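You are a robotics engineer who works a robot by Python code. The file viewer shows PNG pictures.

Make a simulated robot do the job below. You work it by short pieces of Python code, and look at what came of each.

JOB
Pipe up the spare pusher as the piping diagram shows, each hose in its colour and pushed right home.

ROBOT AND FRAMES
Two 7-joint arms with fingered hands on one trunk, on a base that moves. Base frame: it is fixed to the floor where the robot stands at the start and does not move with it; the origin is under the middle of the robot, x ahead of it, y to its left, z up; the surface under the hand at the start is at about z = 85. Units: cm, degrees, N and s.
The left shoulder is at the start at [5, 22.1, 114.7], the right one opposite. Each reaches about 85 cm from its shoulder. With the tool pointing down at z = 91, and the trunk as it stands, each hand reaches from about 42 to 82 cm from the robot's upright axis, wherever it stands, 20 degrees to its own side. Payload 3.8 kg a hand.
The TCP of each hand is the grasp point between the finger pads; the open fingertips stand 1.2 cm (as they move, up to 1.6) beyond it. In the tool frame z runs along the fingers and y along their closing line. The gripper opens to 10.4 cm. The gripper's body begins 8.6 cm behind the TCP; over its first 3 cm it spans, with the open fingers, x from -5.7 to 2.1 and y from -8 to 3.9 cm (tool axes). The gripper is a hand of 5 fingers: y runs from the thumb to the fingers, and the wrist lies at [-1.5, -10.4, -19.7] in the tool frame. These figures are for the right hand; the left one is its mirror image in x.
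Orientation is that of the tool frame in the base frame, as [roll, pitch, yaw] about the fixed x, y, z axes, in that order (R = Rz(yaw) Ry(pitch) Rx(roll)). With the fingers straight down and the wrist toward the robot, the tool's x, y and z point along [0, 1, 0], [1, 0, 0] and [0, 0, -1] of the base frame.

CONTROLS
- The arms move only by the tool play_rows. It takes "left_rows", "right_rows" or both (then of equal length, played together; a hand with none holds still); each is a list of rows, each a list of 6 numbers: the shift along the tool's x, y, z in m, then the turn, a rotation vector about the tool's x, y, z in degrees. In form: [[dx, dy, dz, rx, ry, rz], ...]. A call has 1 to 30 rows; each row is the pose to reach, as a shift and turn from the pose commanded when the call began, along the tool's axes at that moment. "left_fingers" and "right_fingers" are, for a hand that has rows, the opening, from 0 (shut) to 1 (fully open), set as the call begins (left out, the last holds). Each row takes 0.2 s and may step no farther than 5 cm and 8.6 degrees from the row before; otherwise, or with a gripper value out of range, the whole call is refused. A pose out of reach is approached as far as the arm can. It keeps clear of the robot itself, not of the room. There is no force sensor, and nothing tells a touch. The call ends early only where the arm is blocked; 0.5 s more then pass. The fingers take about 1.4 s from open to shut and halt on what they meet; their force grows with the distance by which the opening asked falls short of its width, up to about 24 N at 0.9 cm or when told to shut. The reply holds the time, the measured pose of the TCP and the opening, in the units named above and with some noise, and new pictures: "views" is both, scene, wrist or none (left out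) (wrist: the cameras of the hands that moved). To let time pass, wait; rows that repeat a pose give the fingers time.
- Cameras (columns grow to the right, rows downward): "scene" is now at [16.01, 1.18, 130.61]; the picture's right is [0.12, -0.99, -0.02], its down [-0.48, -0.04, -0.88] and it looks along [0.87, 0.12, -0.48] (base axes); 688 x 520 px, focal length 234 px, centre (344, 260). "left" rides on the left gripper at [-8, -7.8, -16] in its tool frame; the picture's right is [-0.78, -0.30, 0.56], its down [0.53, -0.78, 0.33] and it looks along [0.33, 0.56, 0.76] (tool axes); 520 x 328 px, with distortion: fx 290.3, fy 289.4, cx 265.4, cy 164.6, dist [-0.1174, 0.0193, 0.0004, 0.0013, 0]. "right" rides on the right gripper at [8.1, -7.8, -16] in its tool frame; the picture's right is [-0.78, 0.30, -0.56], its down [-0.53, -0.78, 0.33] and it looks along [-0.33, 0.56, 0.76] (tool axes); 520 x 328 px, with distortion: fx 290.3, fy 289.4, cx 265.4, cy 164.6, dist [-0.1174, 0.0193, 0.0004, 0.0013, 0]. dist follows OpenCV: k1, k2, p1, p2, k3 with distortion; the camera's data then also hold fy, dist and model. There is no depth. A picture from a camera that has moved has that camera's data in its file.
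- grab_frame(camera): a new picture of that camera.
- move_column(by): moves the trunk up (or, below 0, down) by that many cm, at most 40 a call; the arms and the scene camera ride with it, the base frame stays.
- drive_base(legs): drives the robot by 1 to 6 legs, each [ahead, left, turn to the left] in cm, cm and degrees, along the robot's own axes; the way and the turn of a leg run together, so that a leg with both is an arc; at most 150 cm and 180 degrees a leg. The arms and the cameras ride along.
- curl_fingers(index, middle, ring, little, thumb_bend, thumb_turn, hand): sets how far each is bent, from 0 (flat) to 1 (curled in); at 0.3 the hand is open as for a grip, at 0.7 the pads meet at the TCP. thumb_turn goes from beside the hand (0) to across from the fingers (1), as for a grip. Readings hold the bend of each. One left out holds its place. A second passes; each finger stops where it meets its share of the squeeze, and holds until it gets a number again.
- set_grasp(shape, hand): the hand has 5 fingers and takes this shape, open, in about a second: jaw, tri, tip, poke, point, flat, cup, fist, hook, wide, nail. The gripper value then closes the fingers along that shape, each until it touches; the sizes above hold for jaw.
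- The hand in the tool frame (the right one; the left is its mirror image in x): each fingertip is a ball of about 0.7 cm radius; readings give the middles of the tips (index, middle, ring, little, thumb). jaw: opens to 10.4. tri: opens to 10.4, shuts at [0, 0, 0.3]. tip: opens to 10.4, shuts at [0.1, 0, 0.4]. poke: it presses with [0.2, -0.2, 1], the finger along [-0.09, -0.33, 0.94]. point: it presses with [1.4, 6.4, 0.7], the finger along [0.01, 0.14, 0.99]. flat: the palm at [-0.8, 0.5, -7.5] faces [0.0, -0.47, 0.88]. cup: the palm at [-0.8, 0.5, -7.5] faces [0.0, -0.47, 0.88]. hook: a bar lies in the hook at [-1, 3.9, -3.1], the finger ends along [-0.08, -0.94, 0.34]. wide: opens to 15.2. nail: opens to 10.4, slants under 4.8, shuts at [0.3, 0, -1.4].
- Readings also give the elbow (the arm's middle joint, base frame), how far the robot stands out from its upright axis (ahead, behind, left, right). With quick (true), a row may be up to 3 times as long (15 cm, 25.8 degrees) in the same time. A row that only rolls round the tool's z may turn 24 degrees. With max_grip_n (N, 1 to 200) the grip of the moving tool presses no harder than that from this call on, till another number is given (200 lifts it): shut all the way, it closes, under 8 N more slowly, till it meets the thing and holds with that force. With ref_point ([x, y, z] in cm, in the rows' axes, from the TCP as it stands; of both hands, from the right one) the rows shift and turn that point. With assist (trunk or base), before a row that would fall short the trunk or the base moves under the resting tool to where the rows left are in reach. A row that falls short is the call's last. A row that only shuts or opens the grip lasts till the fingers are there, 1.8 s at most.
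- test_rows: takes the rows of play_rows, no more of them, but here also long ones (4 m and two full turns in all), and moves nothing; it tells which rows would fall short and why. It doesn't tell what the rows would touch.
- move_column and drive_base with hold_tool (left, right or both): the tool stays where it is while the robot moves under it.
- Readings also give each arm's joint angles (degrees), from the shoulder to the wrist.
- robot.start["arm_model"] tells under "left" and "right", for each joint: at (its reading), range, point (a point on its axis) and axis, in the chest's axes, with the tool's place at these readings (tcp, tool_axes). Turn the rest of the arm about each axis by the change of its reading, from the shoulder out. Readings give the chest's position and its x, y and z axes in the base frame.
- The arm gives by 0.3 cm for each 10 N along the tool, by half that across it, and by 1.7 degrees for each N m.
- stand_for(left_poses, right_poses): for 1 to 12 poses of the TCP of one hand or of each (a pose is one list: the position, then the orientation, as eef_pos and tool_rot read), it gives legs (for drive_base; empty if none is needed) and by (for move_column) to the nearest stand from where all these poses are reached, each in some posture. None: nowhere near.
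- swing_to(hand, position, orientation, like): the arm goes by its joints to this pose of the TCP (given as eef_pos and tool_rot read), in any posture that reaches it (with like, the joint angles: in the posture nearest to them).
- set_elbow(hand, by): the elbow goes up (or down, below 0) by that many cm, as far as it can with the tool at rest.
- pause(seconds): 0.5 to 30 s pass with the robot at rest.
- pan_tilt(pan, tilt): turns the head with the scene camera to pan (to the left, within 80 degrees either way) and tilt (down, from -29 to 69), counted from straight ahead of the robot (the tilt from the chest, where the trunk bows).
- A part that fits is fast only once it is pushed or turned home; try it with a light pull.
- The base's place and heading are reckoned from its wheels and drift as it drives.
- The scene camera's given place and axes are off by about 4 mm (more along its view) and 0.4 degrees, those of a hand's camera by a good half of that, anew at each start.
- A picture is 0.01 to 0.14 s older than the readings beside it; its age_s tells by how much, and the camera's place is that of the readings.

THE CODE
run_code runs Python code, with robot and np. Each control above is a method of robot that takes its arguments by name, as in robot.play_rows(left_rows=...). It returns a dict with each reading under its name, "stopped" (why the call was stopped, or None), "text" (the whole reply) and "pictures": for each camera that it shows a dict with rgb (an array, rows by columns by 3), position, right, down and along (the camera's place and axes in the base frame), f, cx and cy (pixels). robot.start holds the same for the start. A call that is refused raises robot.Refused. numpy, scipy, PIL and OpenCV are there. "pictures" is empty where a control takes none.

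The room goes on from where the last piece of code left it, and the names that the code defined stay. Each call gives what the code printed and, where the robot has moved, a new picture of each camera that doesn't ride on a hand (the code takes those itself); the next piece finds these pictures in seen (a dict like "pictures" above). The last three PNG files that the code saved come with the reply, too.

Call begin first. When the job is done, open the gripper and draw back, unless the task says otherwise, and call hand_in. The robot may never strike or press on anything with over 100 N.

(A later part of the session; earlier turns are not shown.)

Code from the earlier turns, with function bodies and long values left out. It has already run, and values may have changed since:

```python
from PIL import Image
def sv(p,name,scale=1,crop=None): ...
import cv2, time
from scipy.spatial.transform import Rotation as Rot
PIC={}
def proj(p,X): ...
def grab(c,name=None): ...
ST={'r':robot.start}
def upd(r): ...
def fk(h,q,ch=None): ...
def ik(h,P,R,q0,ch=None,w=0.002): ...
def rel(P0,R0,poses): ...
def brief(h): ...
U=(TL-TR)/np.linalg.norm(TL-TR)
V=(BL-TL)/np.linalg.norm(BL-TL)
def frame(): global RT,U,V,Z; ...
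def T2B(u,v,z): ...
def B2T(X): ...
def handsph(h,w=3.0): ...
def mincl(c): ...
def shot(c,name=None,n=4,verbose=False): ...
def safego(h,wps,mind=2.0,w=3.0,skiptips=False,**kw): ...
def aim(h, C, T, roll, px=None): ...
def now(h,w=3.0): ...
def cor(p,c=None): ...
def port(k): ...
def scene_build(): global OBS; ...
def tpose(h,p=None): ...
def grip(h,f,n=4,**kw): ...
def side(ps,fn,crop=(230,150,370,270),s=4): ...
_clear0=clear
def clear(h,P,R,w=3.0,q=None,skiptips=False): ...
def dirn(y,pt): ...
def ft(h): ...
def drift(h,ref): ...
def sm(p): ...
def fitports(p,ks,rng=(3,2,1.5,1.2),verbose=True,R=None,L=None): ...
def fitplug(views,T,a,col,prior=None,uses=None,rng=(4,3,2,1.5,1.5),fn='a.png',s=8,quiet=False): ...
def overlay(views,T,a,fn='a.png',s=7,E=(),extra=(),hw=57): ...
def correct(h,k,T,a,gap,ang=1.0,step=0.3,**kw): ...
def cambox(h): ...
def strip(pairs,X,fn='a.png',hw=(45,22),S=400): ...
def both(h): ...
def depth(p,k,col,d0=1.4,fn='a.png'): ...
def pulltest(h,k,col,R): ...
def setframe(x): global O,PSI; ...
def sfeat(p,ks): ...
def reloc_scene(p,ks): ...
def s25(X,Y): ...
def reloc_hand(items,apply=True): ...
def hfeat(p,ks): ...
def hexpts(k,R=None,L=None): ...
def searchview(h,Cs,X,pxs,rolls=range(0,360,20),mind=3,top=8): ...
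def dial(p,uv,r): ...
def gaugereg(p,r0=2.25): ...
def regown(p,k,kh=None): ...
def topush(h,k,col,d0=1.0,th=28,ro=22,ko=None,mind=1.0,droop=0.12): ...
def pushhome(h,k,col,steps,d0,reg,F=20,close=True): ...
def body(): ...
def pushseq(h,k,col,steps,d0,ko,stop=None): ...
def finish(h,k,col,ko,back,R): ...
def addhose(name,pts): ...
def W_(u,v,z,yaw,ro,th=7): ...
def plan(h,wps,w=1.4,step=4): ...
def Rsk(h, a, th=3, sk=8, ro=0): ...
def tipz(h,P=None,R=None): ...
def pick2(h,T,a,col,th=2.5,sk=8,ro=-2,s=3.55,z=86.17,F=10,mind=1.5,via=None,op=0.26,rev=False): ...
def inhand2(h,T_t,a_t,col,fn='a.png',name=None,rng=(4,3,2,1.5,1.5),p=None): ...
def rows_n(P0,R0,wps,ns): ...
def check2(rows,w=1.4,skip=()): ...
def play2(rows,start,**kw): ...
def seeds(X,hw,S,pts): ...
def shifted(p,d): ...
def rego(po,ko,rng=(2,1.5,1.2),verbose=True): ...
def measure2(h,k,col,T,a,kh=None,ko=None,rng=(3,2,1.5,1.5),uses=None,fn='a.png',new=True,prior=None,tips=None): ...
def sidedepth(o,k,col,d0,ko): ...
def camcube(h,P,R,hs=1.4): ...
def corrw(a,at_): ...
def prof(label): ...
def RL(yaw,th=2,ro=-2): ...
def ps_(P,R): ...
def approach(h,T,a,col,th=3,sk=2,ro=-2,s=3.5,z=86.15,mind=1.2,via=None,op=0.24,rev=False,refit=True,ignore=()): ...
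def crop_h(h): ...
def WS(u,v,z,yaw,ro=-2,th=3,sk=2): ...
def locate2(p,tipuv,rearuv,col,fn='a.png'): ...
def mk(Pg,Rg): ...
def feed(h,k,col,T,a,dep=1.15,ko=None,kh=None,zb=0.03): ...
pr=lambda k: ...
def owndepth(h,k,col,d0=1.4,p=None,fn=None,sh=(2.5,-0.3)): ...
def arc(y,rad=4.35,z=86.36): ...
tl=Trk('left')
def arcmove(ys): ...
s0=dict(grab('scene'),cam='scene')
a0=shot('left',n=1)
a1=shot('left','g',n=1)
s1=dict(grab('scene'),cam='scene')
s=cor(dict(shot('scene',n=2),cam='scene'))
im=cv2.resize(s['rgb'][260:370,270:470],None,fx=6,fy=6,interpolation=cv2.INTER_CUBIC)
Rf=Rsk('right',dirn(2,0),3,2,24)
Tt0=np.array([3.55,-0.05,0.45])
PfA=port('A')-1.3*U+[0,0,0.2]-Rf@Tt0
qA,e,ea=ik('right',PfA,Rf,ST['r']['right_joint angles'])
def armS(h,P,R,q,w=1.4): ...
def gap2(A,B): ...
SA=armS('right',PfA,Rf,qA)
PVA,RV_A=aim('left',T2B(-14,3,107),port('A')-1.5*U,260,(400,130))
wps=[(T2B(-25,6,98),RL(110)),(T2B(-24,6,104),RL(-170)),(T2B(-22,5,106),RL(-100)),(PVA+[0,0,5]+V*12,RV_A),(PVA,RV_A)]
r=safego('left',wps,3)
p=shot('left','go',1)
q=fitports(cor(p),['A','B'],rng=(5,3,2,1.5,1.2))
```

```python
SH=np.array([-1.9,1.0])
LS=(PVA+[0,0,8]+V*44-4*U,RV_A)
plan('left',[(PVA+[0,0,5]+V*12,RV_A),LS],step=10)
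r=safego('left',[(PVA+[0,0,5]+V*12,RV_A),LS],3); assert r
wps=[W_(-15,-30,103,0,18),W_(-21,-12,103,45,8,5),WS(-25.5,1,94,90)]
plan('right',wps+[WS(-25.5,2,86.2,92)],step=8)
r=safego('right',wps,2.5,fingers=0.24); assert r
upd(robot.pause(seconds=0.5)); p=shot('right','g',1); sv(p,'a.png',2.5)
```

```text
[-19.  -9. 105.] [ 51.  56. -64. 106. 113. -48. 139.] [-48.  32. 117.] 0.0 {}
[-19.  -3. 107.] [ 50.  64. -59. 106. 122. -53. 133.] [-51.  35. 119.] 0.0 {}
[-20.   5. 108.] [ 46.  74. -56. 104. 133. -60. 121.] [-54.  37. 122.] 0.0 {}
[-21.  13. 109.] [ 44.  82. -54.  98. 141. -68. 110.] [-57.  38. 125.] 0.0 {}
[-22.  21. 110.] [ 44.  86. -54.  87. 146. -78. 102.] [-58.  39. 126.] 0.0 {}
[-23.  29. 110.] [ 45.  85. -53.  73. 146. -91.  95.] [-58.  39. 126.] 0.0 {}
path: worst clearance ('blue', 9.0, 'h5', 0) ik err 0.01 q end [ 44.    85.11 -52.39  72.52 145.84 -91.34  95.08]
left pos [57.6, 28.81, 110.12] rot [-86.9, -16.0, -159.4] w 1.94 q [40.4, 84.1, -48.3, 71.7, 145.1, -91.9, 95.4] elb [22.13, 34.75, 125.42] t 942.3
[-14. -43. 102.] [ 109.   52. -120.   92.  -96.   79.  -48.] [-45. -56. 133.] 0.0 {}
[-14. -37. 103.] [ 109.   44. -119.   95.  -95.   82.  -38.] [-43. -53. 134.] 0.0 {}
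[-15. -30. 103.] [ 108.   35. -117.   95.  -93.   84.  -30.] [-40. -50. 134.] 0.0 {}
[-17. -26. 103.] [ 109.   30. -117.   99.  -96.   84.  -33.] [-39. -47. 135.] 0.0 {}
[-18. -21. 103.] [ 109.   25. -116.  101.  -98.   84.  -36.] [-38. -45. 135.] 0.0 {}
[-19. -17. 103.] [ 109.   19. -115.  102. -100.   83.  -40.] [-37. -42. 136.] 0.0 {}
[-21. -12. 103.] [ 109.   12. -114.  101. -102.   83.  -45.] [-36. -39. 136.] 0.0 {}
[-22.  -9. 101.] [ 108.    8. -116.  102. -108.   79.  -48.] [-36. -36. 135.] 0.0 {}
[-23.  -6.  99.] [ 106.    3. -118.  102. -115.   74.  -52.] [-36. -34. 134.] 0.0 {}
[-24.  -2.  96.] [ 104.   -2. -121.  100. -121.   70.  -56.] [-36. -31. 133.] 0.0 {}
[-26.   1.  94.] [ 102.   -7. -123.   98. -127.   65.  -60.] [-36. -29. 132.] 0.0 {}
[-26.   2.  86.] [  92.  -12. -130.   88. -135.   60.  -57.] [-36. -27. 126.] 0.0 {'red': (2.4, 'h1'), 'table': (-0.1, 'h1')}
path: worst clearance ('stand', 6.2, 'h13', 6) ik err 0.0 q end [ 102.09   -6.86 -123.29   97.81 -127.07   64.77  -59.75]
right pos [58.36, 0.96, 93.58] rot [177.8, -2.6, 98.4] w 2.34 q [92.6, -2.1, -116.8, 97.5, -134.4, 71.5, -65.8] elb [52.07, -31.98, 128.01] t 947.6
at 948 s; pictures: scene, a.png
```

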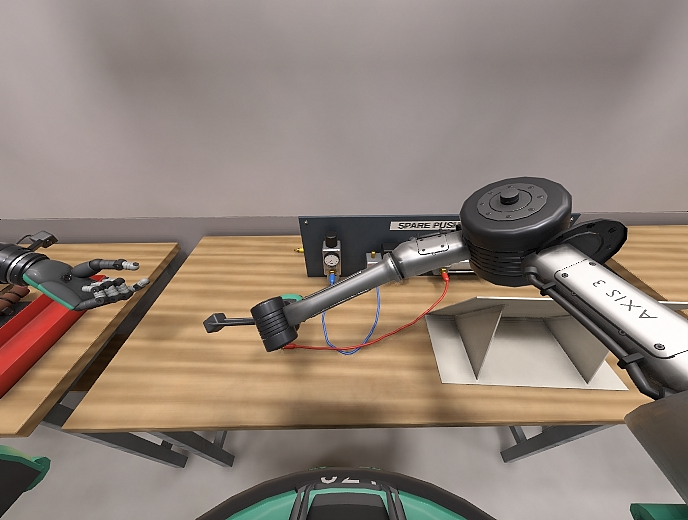

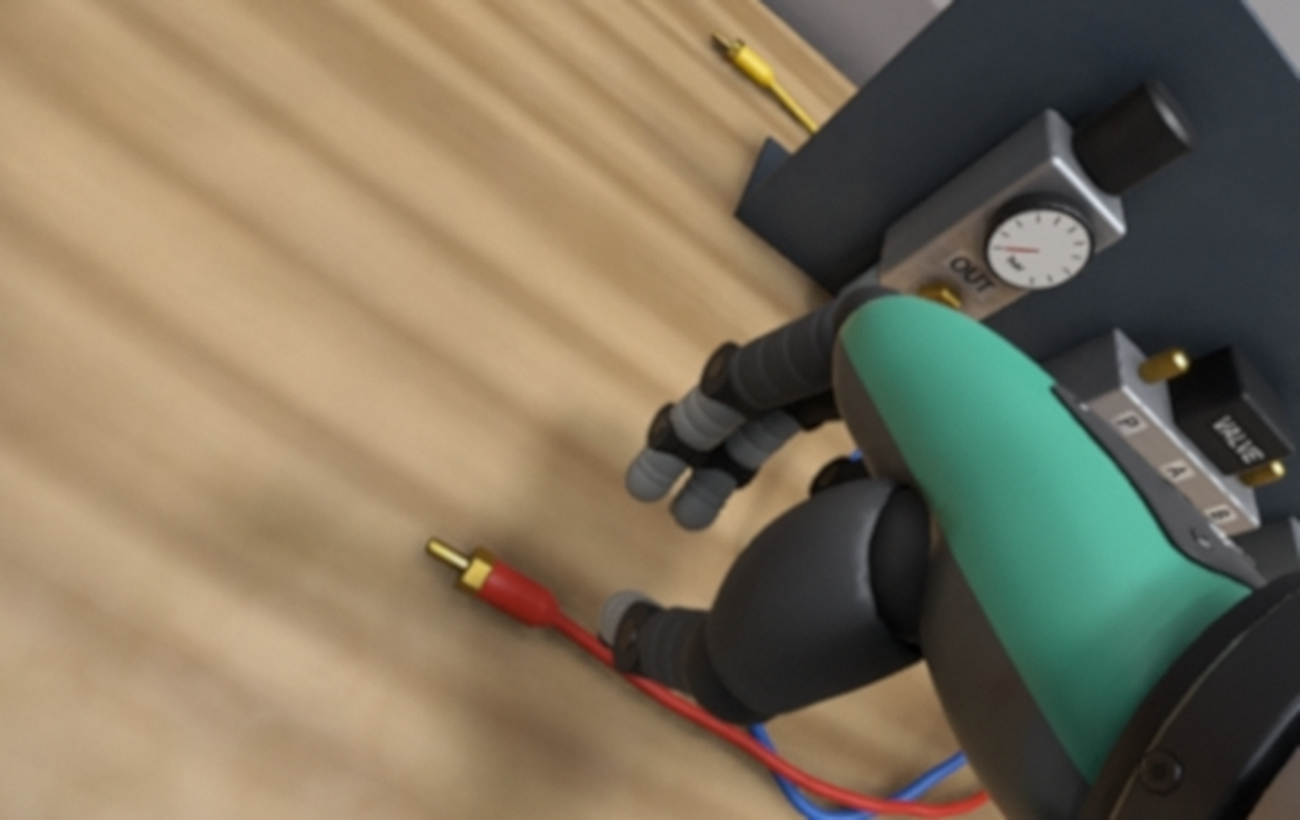

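```python
T,a=locate2(PIC['g'],(428/2.5,545/2.5),(560/2.5,617/2.5),'red')
upd(robot.set_elbow(hand='right',by=3)); brief('right')
Rg=Rsk('right',a,3,2,-2); Pg=T-3.5*a; Pg[2]=86.1
def mkA(Pg,Rg):
    wR=[(Pg+[0,0,1.6],Rg),WS(-20,-2,93.5,52,4),WS(-14.5,-11,97.5,15,14),(PfA+RT@np.array([-1.8,2.0,4.0]),Rf),(PfA+RT@np.array([-0.6,0,0.8]),Rf),(PfA,Rf)]
    Lp=tpose('left')
    rows={'right':rows_n(Pg,Rg,wR,[1,5,5,4,2,2]),'left':rows_n(*Lp,[Lp,(PVA+[0,0,5]+V*12,RV_A),(PVA,RV_A)],[7,8,4])}
    return rows,Lp
def rowsok(args):
    for k,v in args.items():
        v=np.r_[[[0]*6],v]; ds=np.linalg.norm(np.diff(v[:,:3],axis=0),axis=1).max()
        Rs=Rot.from_rotvec(v[:,3:],degrees=True); da=np.degrees((Rs[:-1].inv()*Rs[1:]).magnitude()).max(); print(k,len(v)-1,round(ds*100,2),round(da,2))
        if ds>0.0495 or da>8.55: return False
    return True
rows,Lp=mkA(Pg,Rg); check2(rows); print(rowsok({h+'_rows':rel(*{'right':(Pg,Rg),'left':Lp}[h],rows[h]) for h in rows}))
```

```text
seed [-25.77   5.44  85.92] (np.float64(90.84357716324425), np.float64(0.0)) 5.255721612078015
plug tip [-25.7    5.57  85.93] yaw,pitch [88.83 -0.04] n [62] sd [0.03 0.02 0.06 0.48 0.57]
right pos [58.33, 0.94, 93.6] rot [177.8, -2.9, 98.3] w 2.34 q [97.7, -4.7, -120.8, 97.7, -130.6, 67.9, -62.0] elb [51.88, -30.82, 129.77] t 949.0
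0 ('r', [-25.8, 2.1, 87.7], np.float64(0.0), {'red': (2.6, 'h1'), 'table': (1.4, 'h1')}) ('l', [-23.2, 28.6, 110.2], np.float64(0.0), {}) arm 17.6
1 ('r', [-24.6, 1.3, 88.9], np.float64(0.0), {'table': (2.5, 'h1')}) ('l', [-23.2, 28.6, 110.2], np.float64(0.0), {}) arm 16.1
2 ('r', [-23.5, 0.4, 90.0], np.float64(0.0), {}) ('l', [-23.2, 28.6, 110.2], np.float64(0.0), {}) arm 15.1
3 ('r', [-22.3, -0.4, 91.2], np.float64(0.0), {}) ('l', [-23.2, 28.6, 110.2], np.float64(0.0), {}) arm 14.7
4 ('r', [-21.2, -1.2, 92.3], np.float64(0.0), {}) ('l', [-23.2, 28.6, 110.2], np.float64(0.0), {}) arm 14.9
5 ('r', [-20.0, -2.0, 93.5], np.float64(0.0), {}) ('l', [-23.2, 28.6, 110.2], np.float64(0.0), {}) arm 15.9
6 ('r', [-18.9, -3.8, 94.3], np.float64(0.0), {}) ('l', [-23.2, 28.6, 110.2], np.float64(0.0), {}) arm 18.8
7 ('r', [-17.8, -5.6, 95.1], np.float64(0.0), {}) ('l', [-22.7, 24.6, 109.8], np.float64(0.0), {}) arm 18.0
8 ('r', [-16.7, -7.4, 95.9], np.float64(0.0), {}) ('l', [-22.2, 20.7, 109.5], np.float64(0.0), {}) arm 17.7
9 ('r', [-15.6, -9.2, 96.7], np.float64(0.0), {}) ('l', [-21.7, 16.7, 109.1], np.float64(0.0), {}) arm 16.1
10 ('r', [-14.5, -11.0, 97.5], np.float64(0.0), {}) ('l', [-21.2, 12.7, 108.8], np.float64(0.0), {}) arm 14.7
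11 ('r', [-14.0, -14.6, 97.3], np.float64(0.0), {}) ('l', [-20.7, 8.7, 108.4], np.float64(0.0), {}) arm 15.2
12 ('r', [-13.5, -18.2, 97.2], np.float64(0.0), {}) ('l', [-20.2, 4.7, 108.1], np.float64(0.0), {}) arm 15.7
13 ('r', [-13.0, -21.8, 97.0], np.float64(0.0), {}) ('l', [-19.7, 0.7, 107.8], np.float64(0.0), {}) arm 16.2
14 ('r', [-12.5, -25.3, 96.9], np.float64(0.0), {}) ('l', [-19.2, -3.2, 107.4], np.float64(0.0), {}) arm 16.7
15 ('r', [-11.9, -26.3, 95.3], np.float64(0.0), {}) ('l', [-19.2, -6.2, 106.2], np.float64(0.0), {}) arm 14.8
16 ('r', [-11.3, -27.3, 93.7], np.float64(0.0), {'panel': (2.3, 'h22')}) ('l', [-19.2, -9.2, 104.9], np.float64(0.0), {}) arm 13.1
17 ('r', [-11.0, -27.3, 93.3], np.float64(0.0), {'panel': (1.8, 'h22')}) ('l', [-19.2, -12.2, 103.7], np.float64(0.0), {}) arm 11.2
18 ('r', [-10.7, -27.3, 92.9], np.float64(0.0), {'panel': (1.3, 'h22'), 'blue': (2.8, 'h2')}) ('l', [-19.2, -15.2, 102.4], np.float64(0.0), {}) arm 9.3
{'right': array([  86.65,   28.01, -105.48,   74.4 , -101.65,   78.41,  -43.34]), 'left': array([ 52.28,  46.84, -69.08, 101.99, 105.99, -42.87, 144.23])}
right_rows 19 3.62 7.66
left_rows 19 4.03 0.06
True
at 949 s; pictures: scene, a.png
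```

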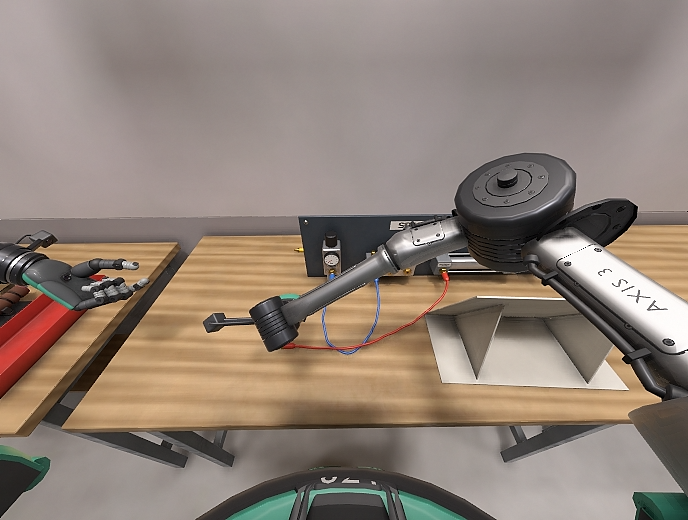

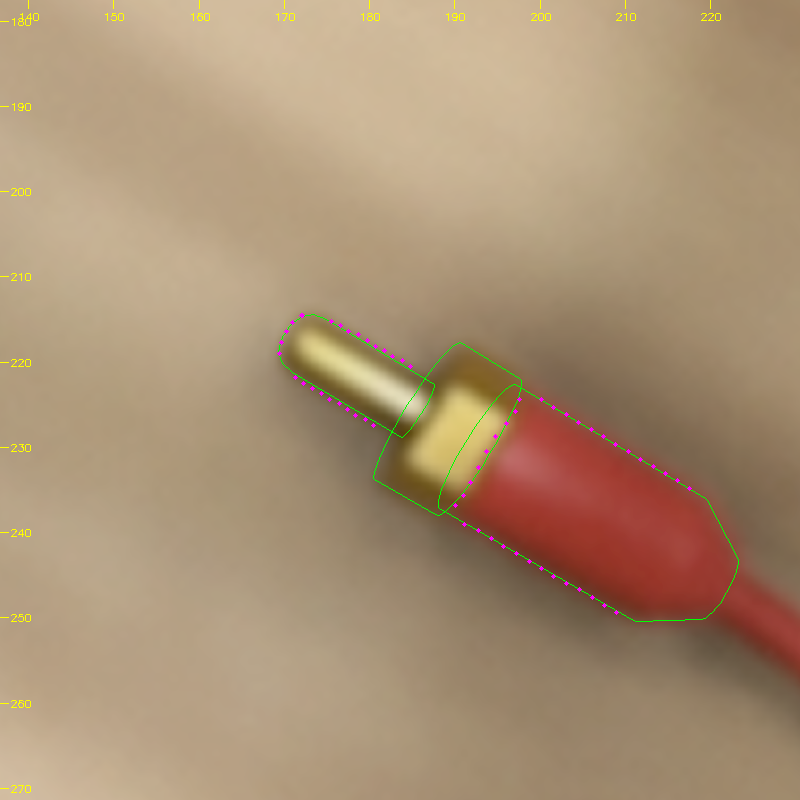

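```python
Pg,Rg,tk=approach('right',T,a,'red',s=3.5,z=86.1)
rows,Lp=mkA(Pg,Rg); st={'right':tk.est(),'left':Lp}
args={h+'_rows':rel(*st[h],rows[h]) for h in rows}; assert rowsok(args)
a0=shot('right',n=1); grip('right',0,6,max_grip_n=14); a1=shot('right',n=1)
r=upd(robot.play_rows(**args)); shot('right','gh',1); shot('left','go',1)
brief('right'); brief('left'); print(r['right_fingertips'],r['stopped'])
side([a0,a1,PIC['gh']],'c.png',(190,160,300,270),4.5)
strip([(PIC['gh'],PIC['go'])],port('A')-2*U,'a.png',hw=(50,30),S=700)
```

```text
path: worst clearance ('table', 3.9, 'h7', 1) ik err 0.0 q end [  90.93   -9.53 -124.53   89.92 -134.21   66.42  -59.26]
right pos [57.79, 1.67, 88.62] rot [178.0, -2.8, 97.4] w 2.34 q [83.7, -4.7, -117.7, 90.8, -140.7, 72.0, -65.4] elb [51.55, -31.07, 122.73] t 949.8
to [-25.77   2.07  87.7 ] meas-target [ 0.04  0.13 -0.09] [ 0.04 -0.01 -0.06] [-0.24  0.06 -0.38] w 2.34
plug tip [-25.74   5.78  85.94] yaw,pitch [90.11 -0.02] n [57] sd [0.03 0.02 0.06 0.5  0.57]
to [-25.77   2.14  86.9 ] meas-target [-0.01 -0.07  0.08] [ 0.01 -0.04  0.09] [ 0.13  0.19 -0.  ] w 2.34
to [-25.77   2.14  86.4 ] meas-target [0.21 0.03 0.03] [ 0.01 -0.1  -0.08] [ 0.08 -0.42  0.01] w 2.34
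to [-25.77   2.14  86.1 ] meas-target [0.15 0.05 0.29] [-0.08 -0.08  0.26] [ 0.17 -0.4  -0.01] w 2.38
tips z [86.06 86.02 85.98]
right_rows 19 3.62 7.66
left_rows 19 4.03 0.05
grip 0.97 [0.68, 0.68, 1.0, 1.0, 0.65, 1.0] [[0.91, 1.05, 0.38], [-0.88, 1.08, 0.34], [-0.03, -1.48, 0.29]]
right pos [76.16, -25.72, 92.83] rot [-156.4, -3.4, 9.1] w 0.96 q [70.5, 28.7, -80.3, 74.3, -120.0, 90.7, -48.2] elb [50.11, -47.3, 119.06] t 959.7
left pos [66.25, -14.45, 102.15] rot [-87.2, -15.7, -159.4] w 1.94 q [52.1, 47.0, -68.9, 102.1, 106.0, -43.1, 144.2] elb [35.67, 26.57, 115.09] t 959.7
[[0.91, 1.05, 0.38], [-0.88, 1.08, 0.34], [-2.54, -0.38, -6.53], [-3.73, -0.5, -7.12], [-0.03, -1.48, 0.29]] None
at 960 s; pictures: scene, b.png, c.png, a.png
```

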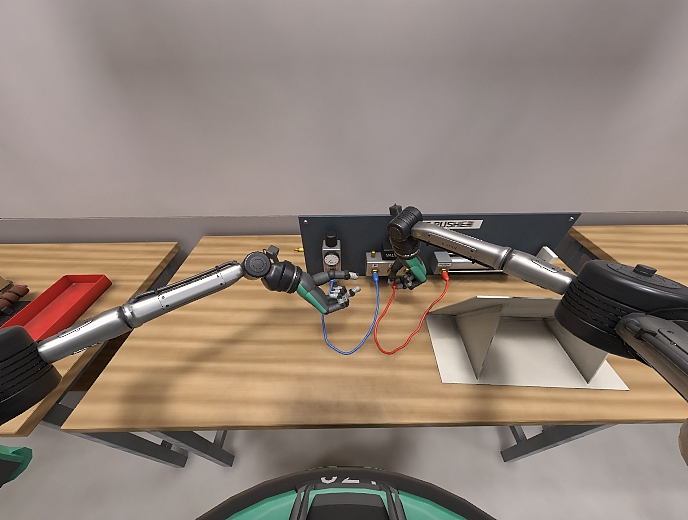

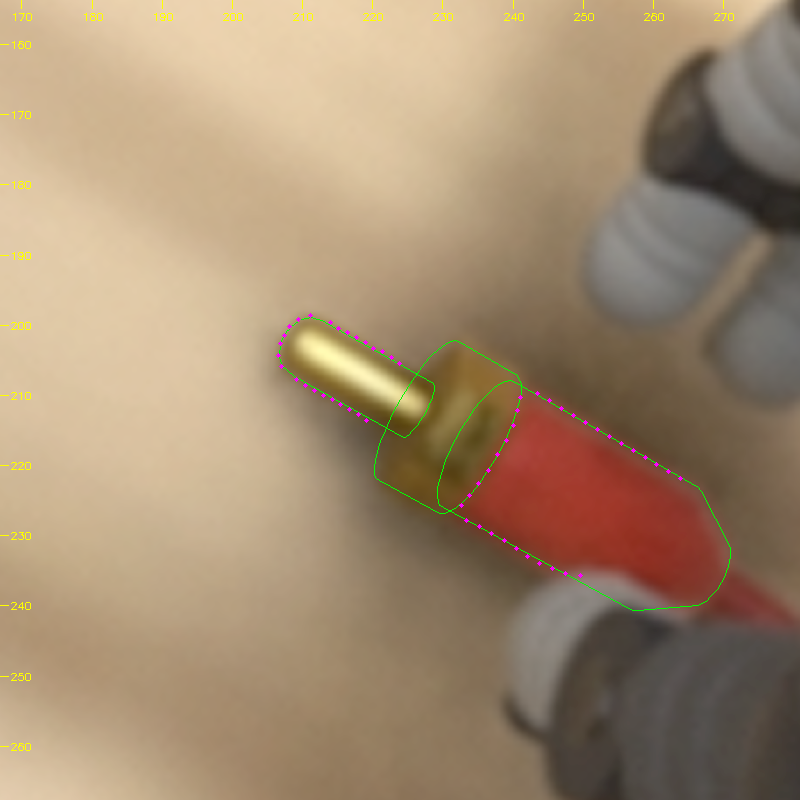

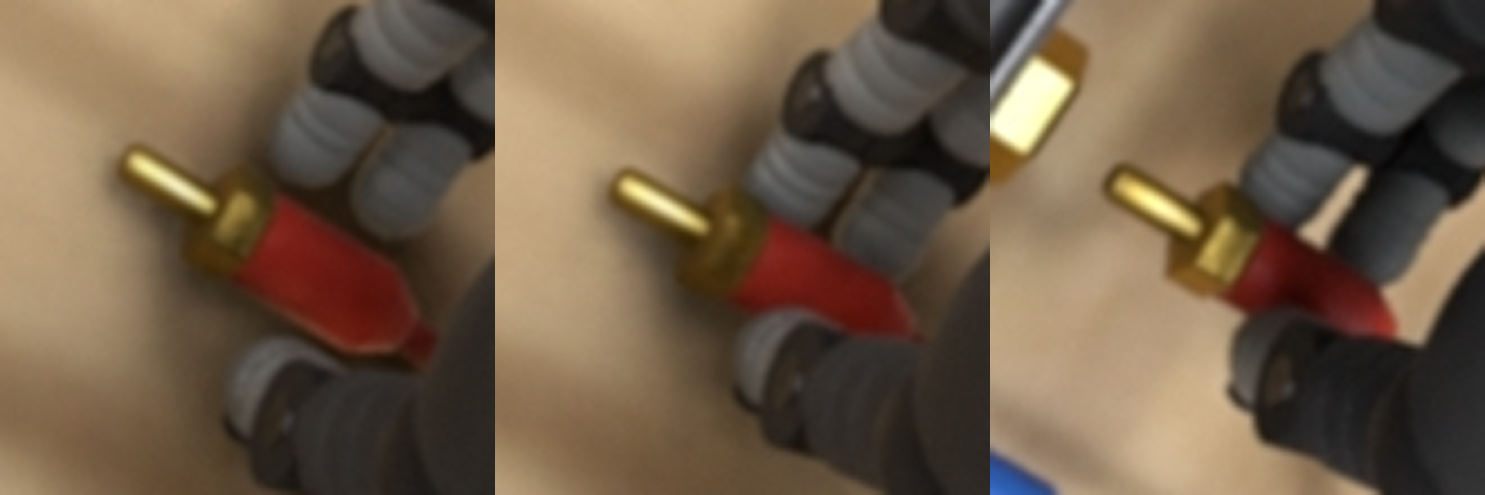

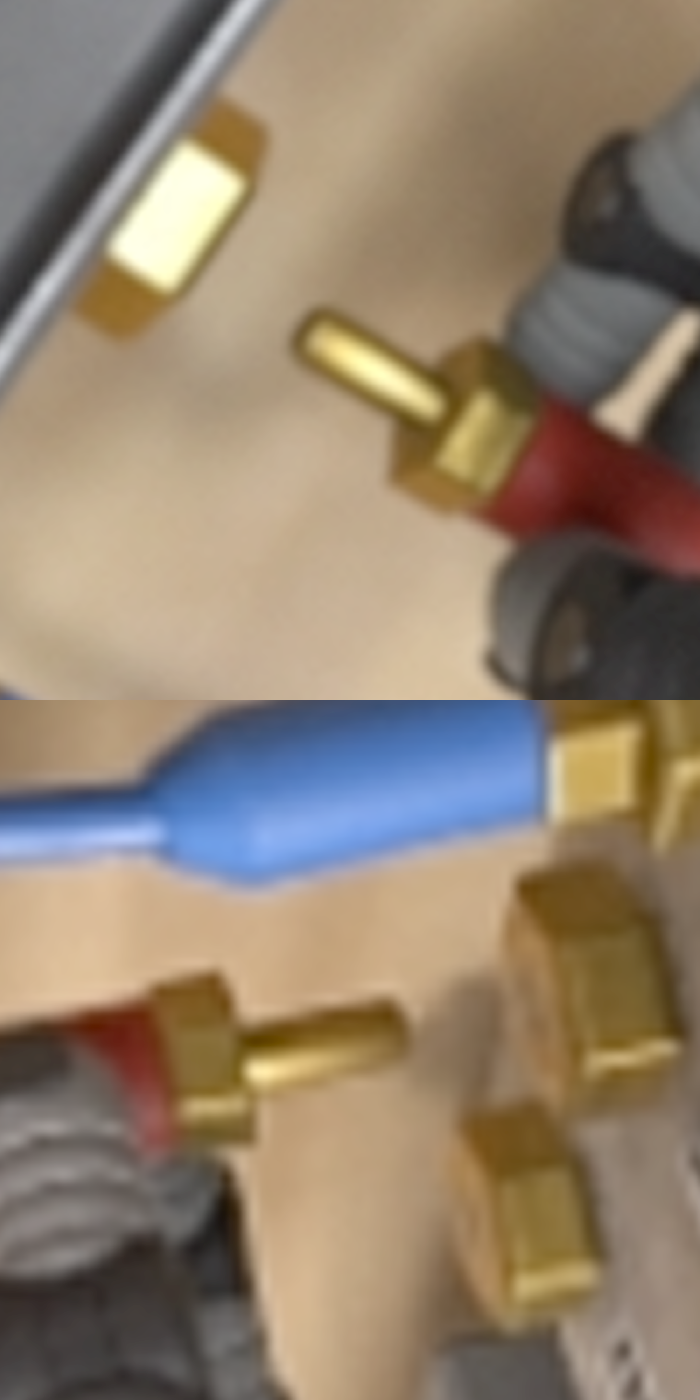

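```python
now('right',1.4)
tips=seeds(port('A')-2*U,(50,30),700,[(304,331),(406,322)])
T,a,qh,qo=measure2('right','A','red',None,dirn(2,3),new=False,tips=tips,rng=(2,1.5,1.5),ko=['A','B'])
print(qo['cx']-PIC['go']['cx'],qo['cy']-PIC['go']['cy'])
```

```text
now [-10.65 -27.39  92.83] {'panel': (1.2, 'h22'), 'reg': (13.7, 'h22'), 'valve': (3.5, 'h5'), 'cyl': (8.5, 'h5'), 'stand': (2.2, 'fa3'), 'blue': (2.9, 'h2'), 'red': (7.3, 'h12'), 'table': (5.9, 'h1'), 'wall': (23.1, 'h22'), 'arm': (9.4, '20-2')}
port offset px [4.46 1.32] grow 0.27 n 30 mad 0.04
port offset px [-0.8 -0.8] grow 0.01 n 80 mad 0.27
tri res [0.02 0.02]
plug tip [ -7.06 -26.79  92.56] yaw,pitch [2.23 4.69] n [52, 48] sd [0.01 0.01 0.03 0.37 0.72]
==> tip rel port (u,v,z) [-1.18  0.16  0.06] yaw,pitch [2.2 4.7]
-2.6960351299240415 0.1995219851065997
at 960 s; pictures: a.png
```

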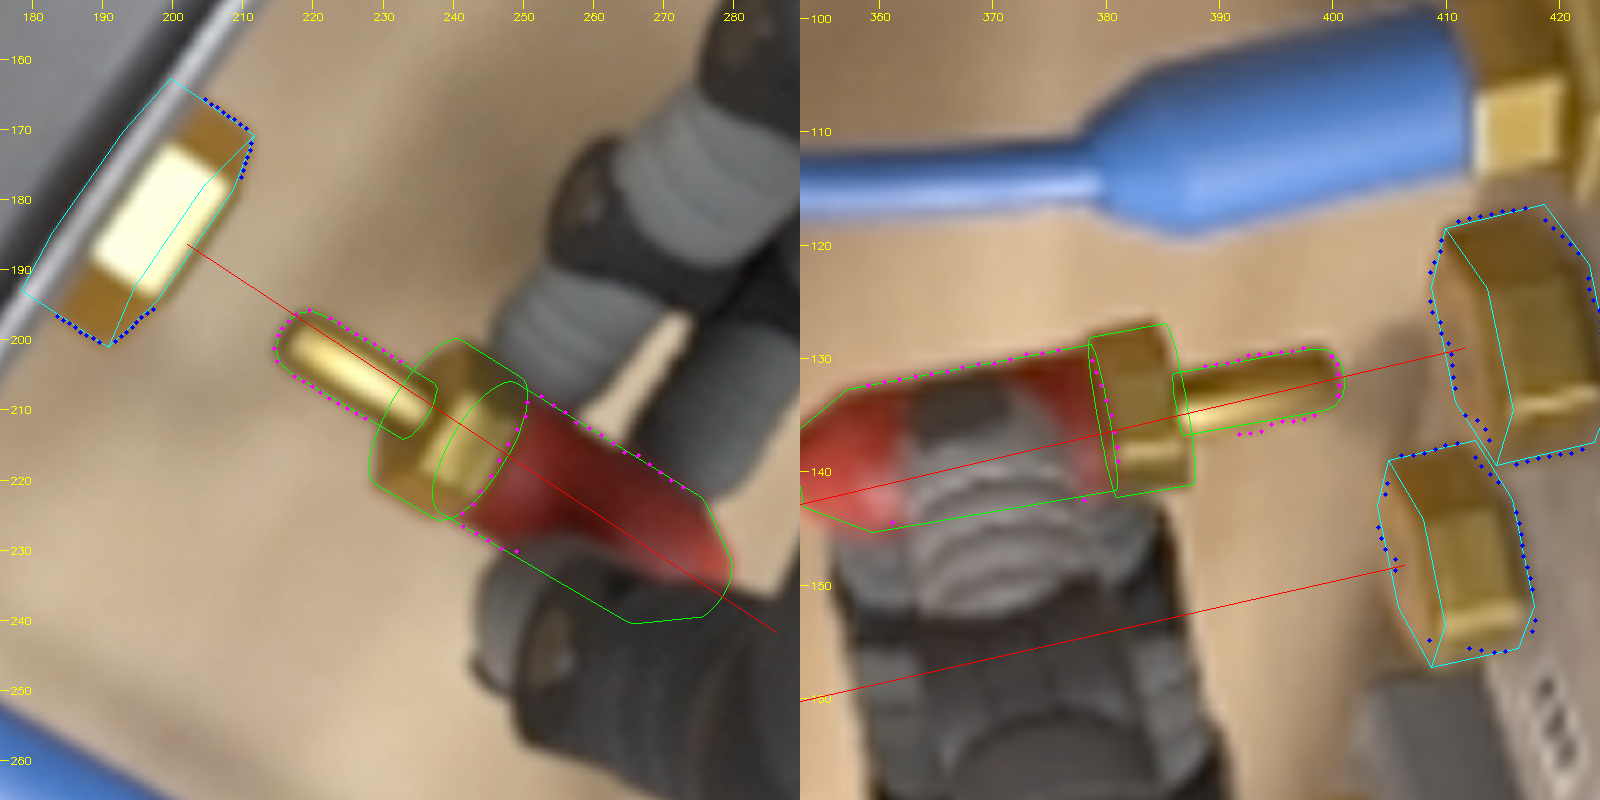

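```python
SH=np.array([-2.6,0.6])
ok=feed('right','A','red',T,a,dep=1.45,ko=['A'],zb=0.06)
if ok: print(sidedepth('left','A','red',0.8,['A'])[:2]); now('right',1.4)
```

```text
port offset px [4.43 0.69] grow 0.24 n 31 mad 0.05
port offset px [-0.63 -1.15] grow 0.07 n 48 mad 0.17
plug tip [ -7.87 -25.21  93.5 ] yaw,pitch [-17.46  -8.55] n [0, 27] sd [ 1.43  1.77  0.83 54.53 25.92]
fresh [-1.99  1.74  1.  ] [-17.5  -8.6]
NOT FED
at 964 s; pictures: a.png
```

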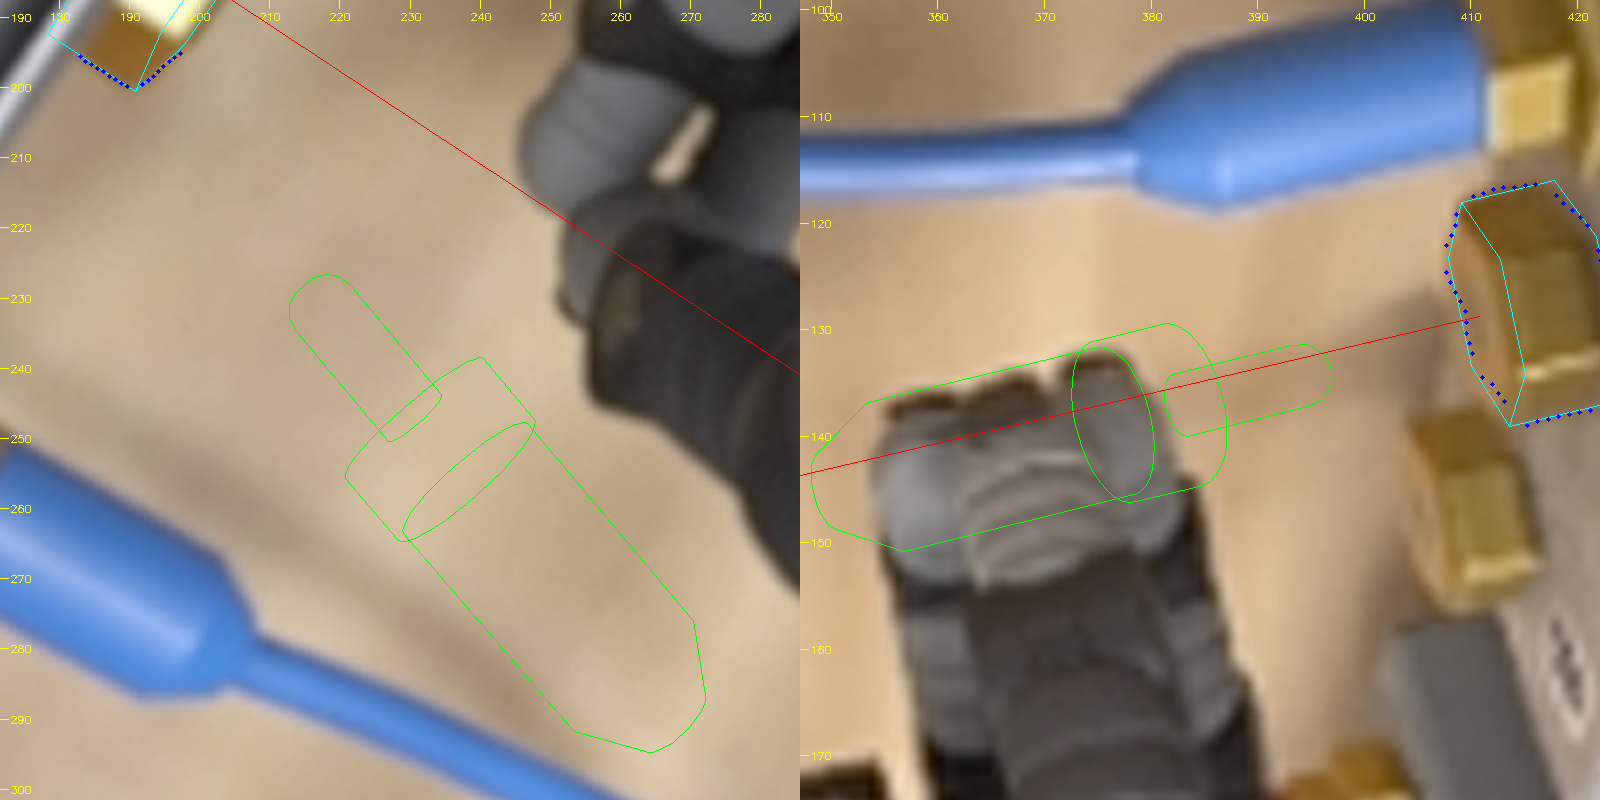

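```python
s=cor(dict(shot('scene',n=2),cam='scene')); sv(s,'a.png',5,(260,250,480,400)); sv(shot('left',n=1),'b.png',2); sv(shot('right',n=1),'c.png',2)
```

```text
at 964 s; pictures: a.png, b.png, c.png
```

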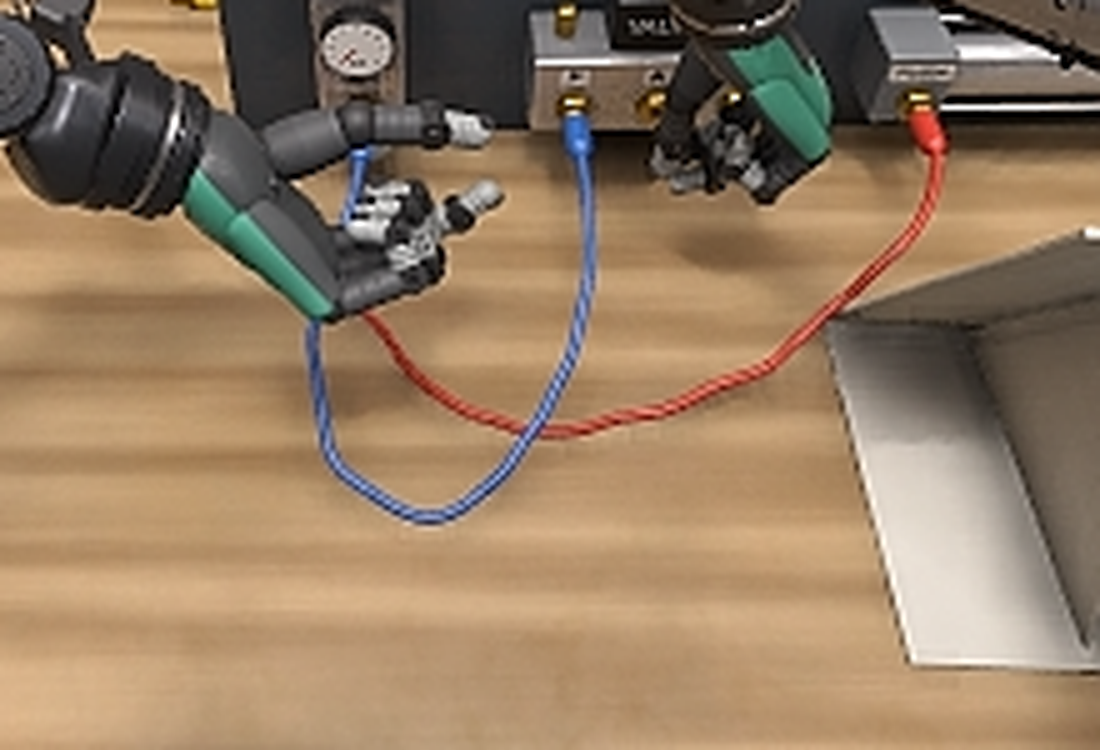

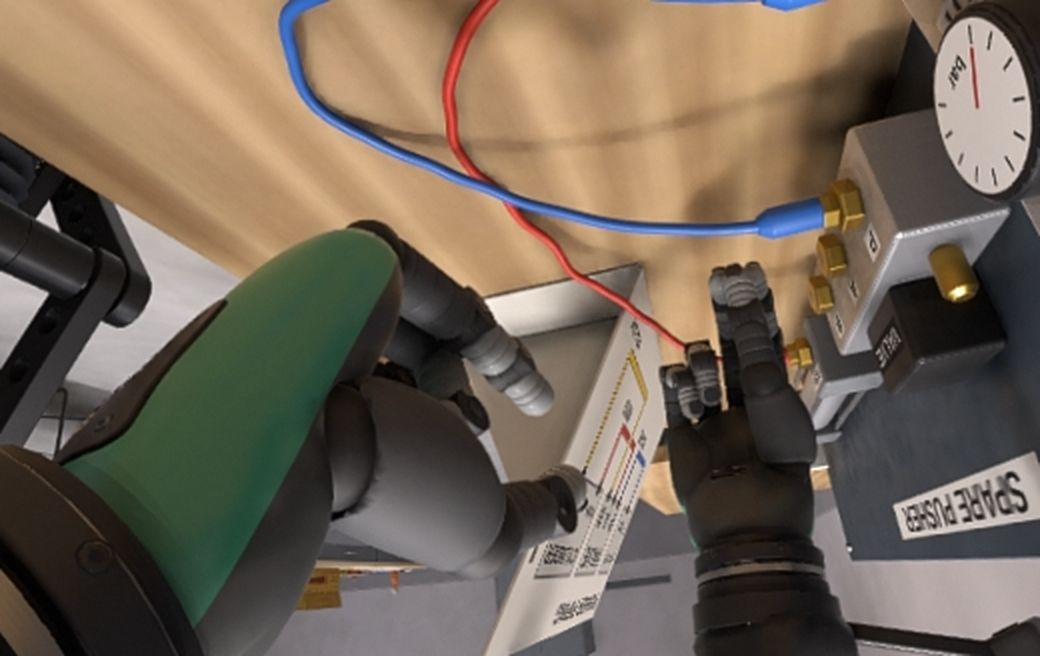

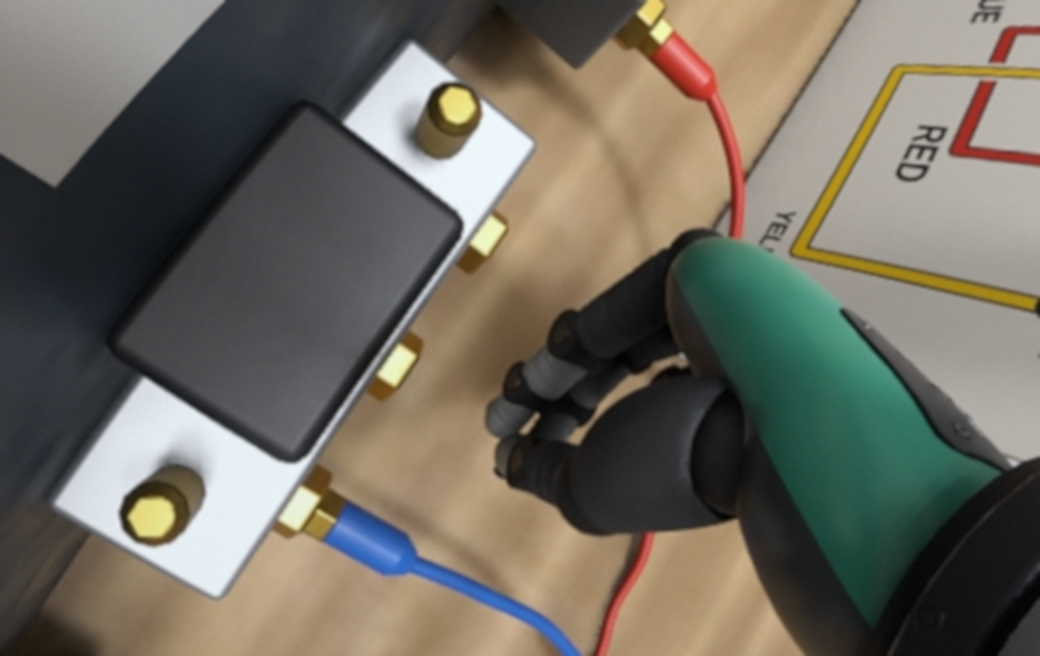

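```python
import inspect, time
r=upd(robot.set_elbow(hand='right',by=7)); now('right'); now('left')
print(r['right_elbow'] if 'right_elbow' in r else [k for k in r.keys()])
p=shot('scene','sc',2); pl=shot('left','l',2); pr=shot('right','r',2)
from PIL import Image
Image.fromarray(p['rgb']).resize((1376,1040),Image.LANCZOS).save('a.png')
Image.fromarray(np.vstack([pl['rgb'],pr['rgb']])).resize((1040,1312),Image.LANCZOS).save('b.png')
print(list(OBS.keys()))
```

```text
now [-10.66 -27.41  92.87] {'panel': (1.3, 'h22'), 'reg': (13.6, 'h8'), 'valve': (3.5, 'h5'), 'cyl': (8.2, 'h5'), 'stand': (6.1, 'h13'), 'blue': (2.3, 'h2'), 'red': (7.2, 'h6'), 'table': (5.6, 'h1'), 'wall': (23.2, 'h22'), 'arm': (9.4, '20-2')}
  now [-19.27 -15.08 102.17] {'panel': (11.2, 'h22'), 'reg': (11.1, 'h22'), 'valve': (14.2, 'h0'), 'cyl': (28.5, 'h0'), 'stand': (19.3, 'h1'), 'blue': (8.4, 'h5'), 'red': (10.8, 'h6'), 'table': (11.5, 'h5'), 'wall': (33.5, 'h22'), 'arm': (9.2, '2-20')}
[51.27, -47.16, 125.64]
['panel', 'reg', 'valve', 'cyl', 'stand', 'blue', 'red']
at 965 s; pictures: scene, a.png, b.png
```

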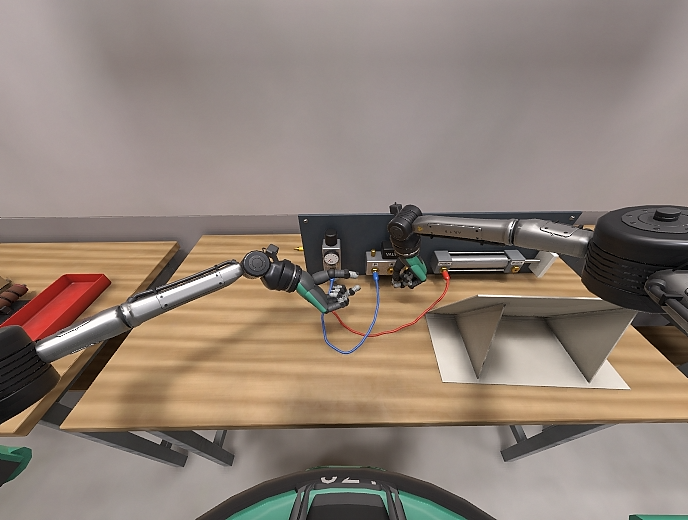

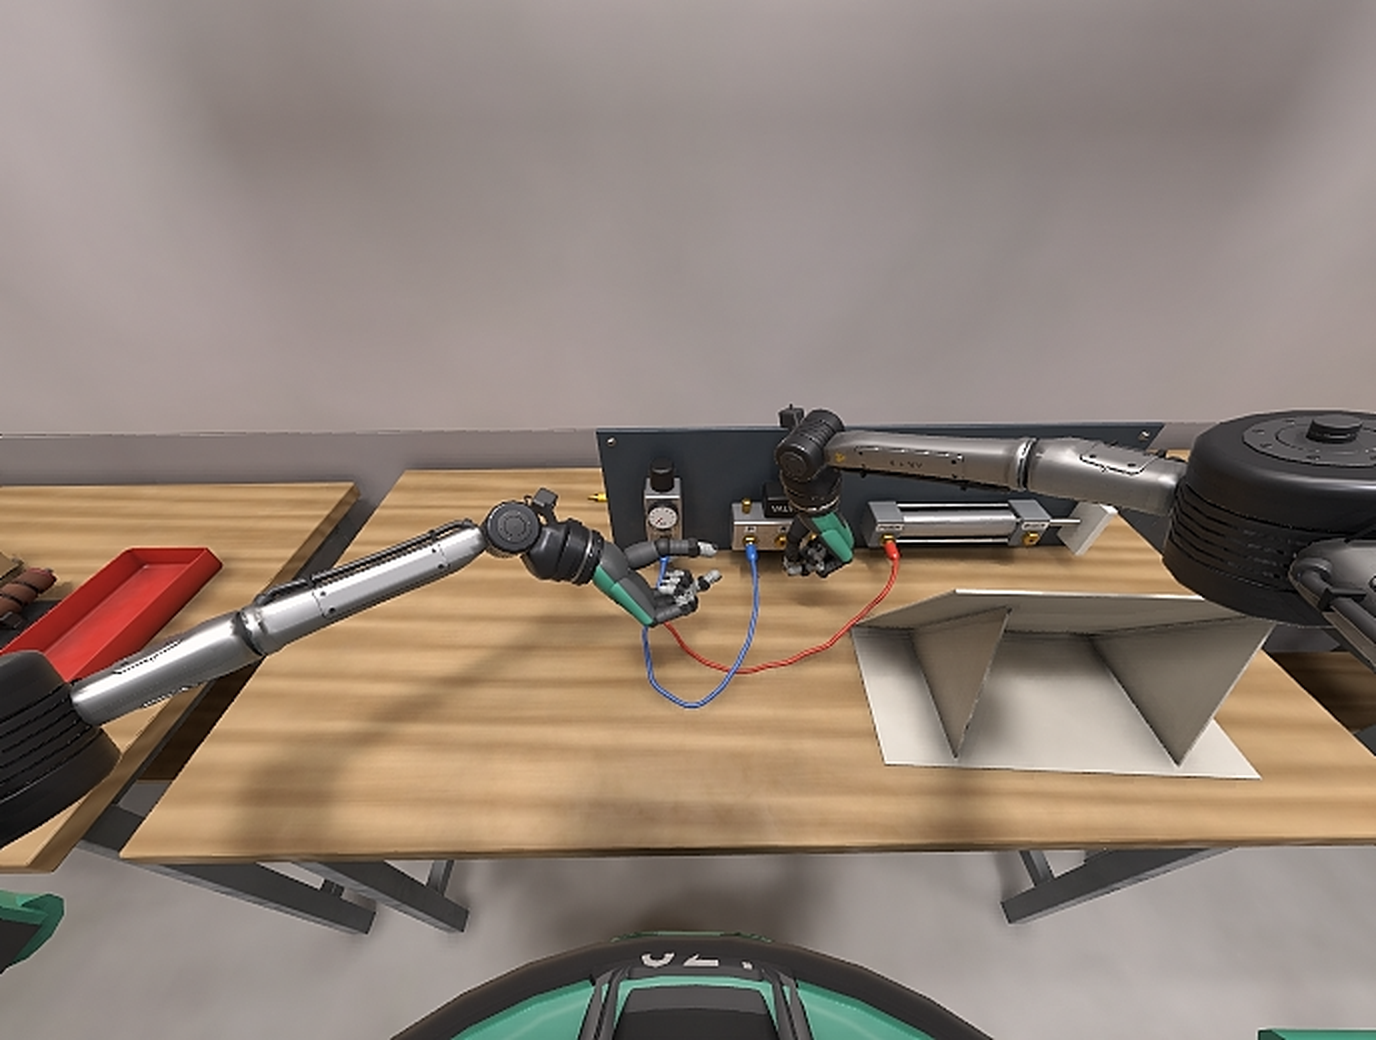

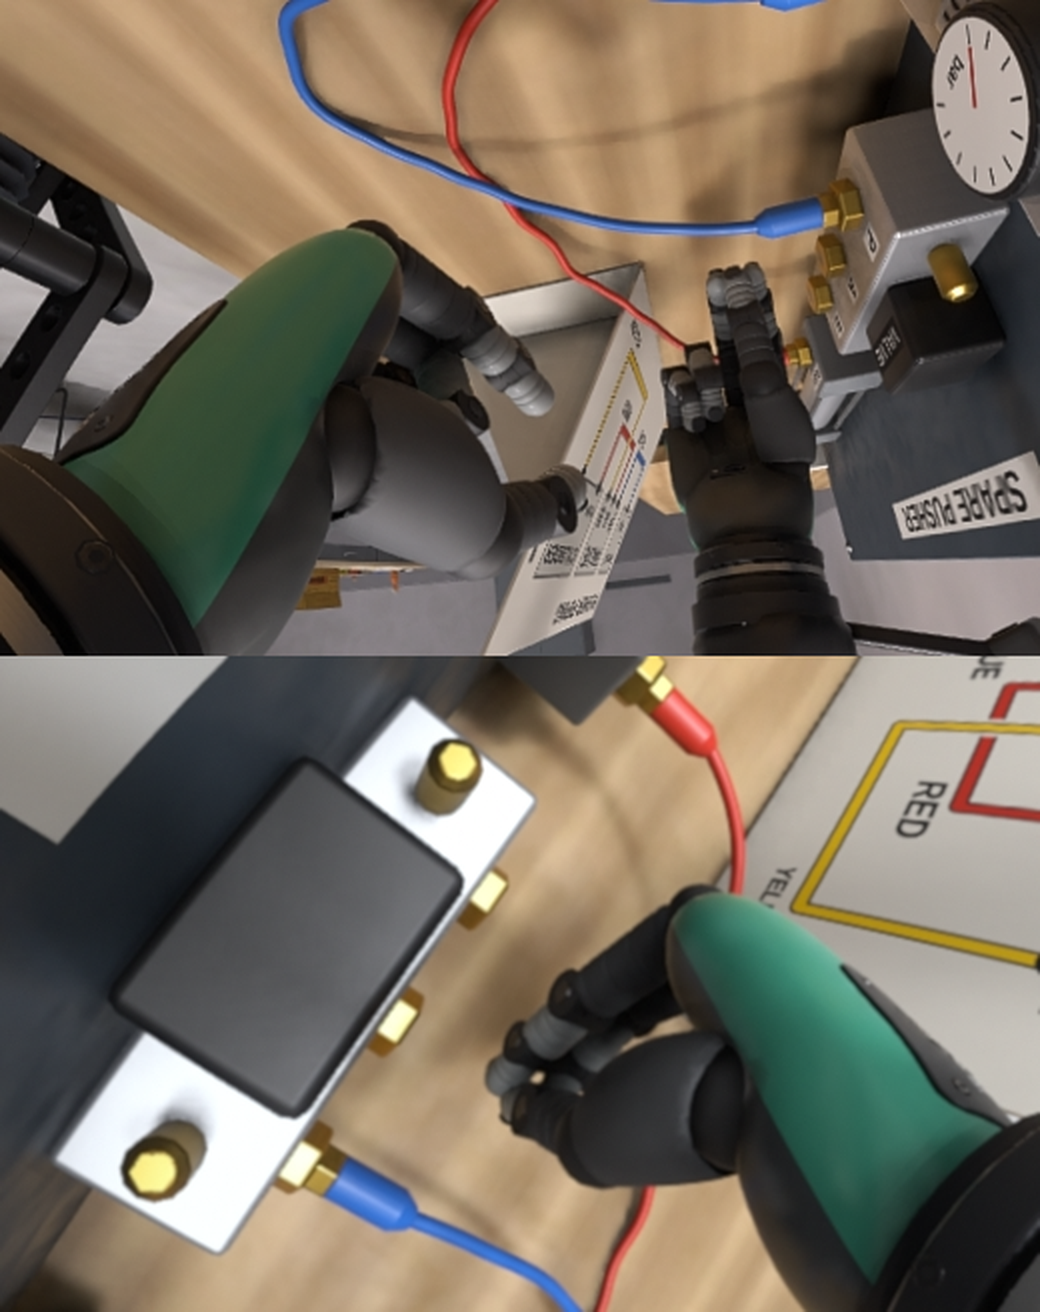

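```python
r=safego('left',[(PVA+[0,0,5]+V*12,RV_A),LS]); assert r
P,R=tpose('right')
r=safego('right',[(P-3*U+[0,0,1],R),(P-4*U+[0,0,8],R)],mind=1.0,w=0.5); assert r
now('right'); now('left')
p=shot('scene','sc',3)
sv(p,'a.png',4,(260,220,520,400))
pl=shot('left','l',2); pr=shot('right','r',2)
Image.fromarray(np.vstack([pl['rgb'],pr['rgb']])).resize((1040,1312),Image.LANCZOS).save('b.png')
```

```text
path: worst clearance ('blue', 8.7, 'h5', 0) ik err 0.01 q end [ 44.86  85.32 -52.9   72.66 145.94 -91.5   95.32]
left pos [57.95, 28.72, 110.47] rot [-87.3, -15.8, -159.5] w 1.94 q [42.4, 83.2, -48.5, 71.2, 143.7, -92.8, 96.5] elb [22.26, 34.76, 125.23] t 969.2
path: worst clearance ('panel', 2.8, 'h22', 0) ik err 0.01 q end [  95.92   36.56 -104.24   91.59  -98.02   86.49  -37.85]
right pos [72.3, -26.13, 100.97] rot [-156.4, -3.5, 9.2] w 0.0 q [95.4, 35.8, -104.3, 90.8, -98.3, 86.3, -37.8] elb [50.3, -51.16, 129.74] t 971.0
  now [-14.53 -27.37 100.97] {'panel': (10.0, 'h22'), 'reg': (15.7, 'h7'), 'valve': (8.2, 'h3'), 'cyl': (12.8, 'h5'), 'stand': (6.6, 'h13'), 'blue': (9.6, 'h2'), 'red': (11.3, 'h1'), 'table': (13.7, 'h1'), 'wall': (27.1, 'h22'), 'arm': (49.2, '21-2')}
  now [-22.78  28.63 110.4 ] {'panel': (35.3, 'h0'), 'reg': (38.4, 'h0'), 'valve': (51.6, 'h0'), 'cyl': (71.6, 'h0'), 'stand': (62.7, 'h1'), 'blue': (39.0, 'h0'), 'red': (36.4, 'h1'), 'table': (19.7, 'h5'), 'wall': (36.9, 'h22'), 'arm': (49.1, '2-21')}
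at 972 s; pictures: scene, a.png, b.png
```

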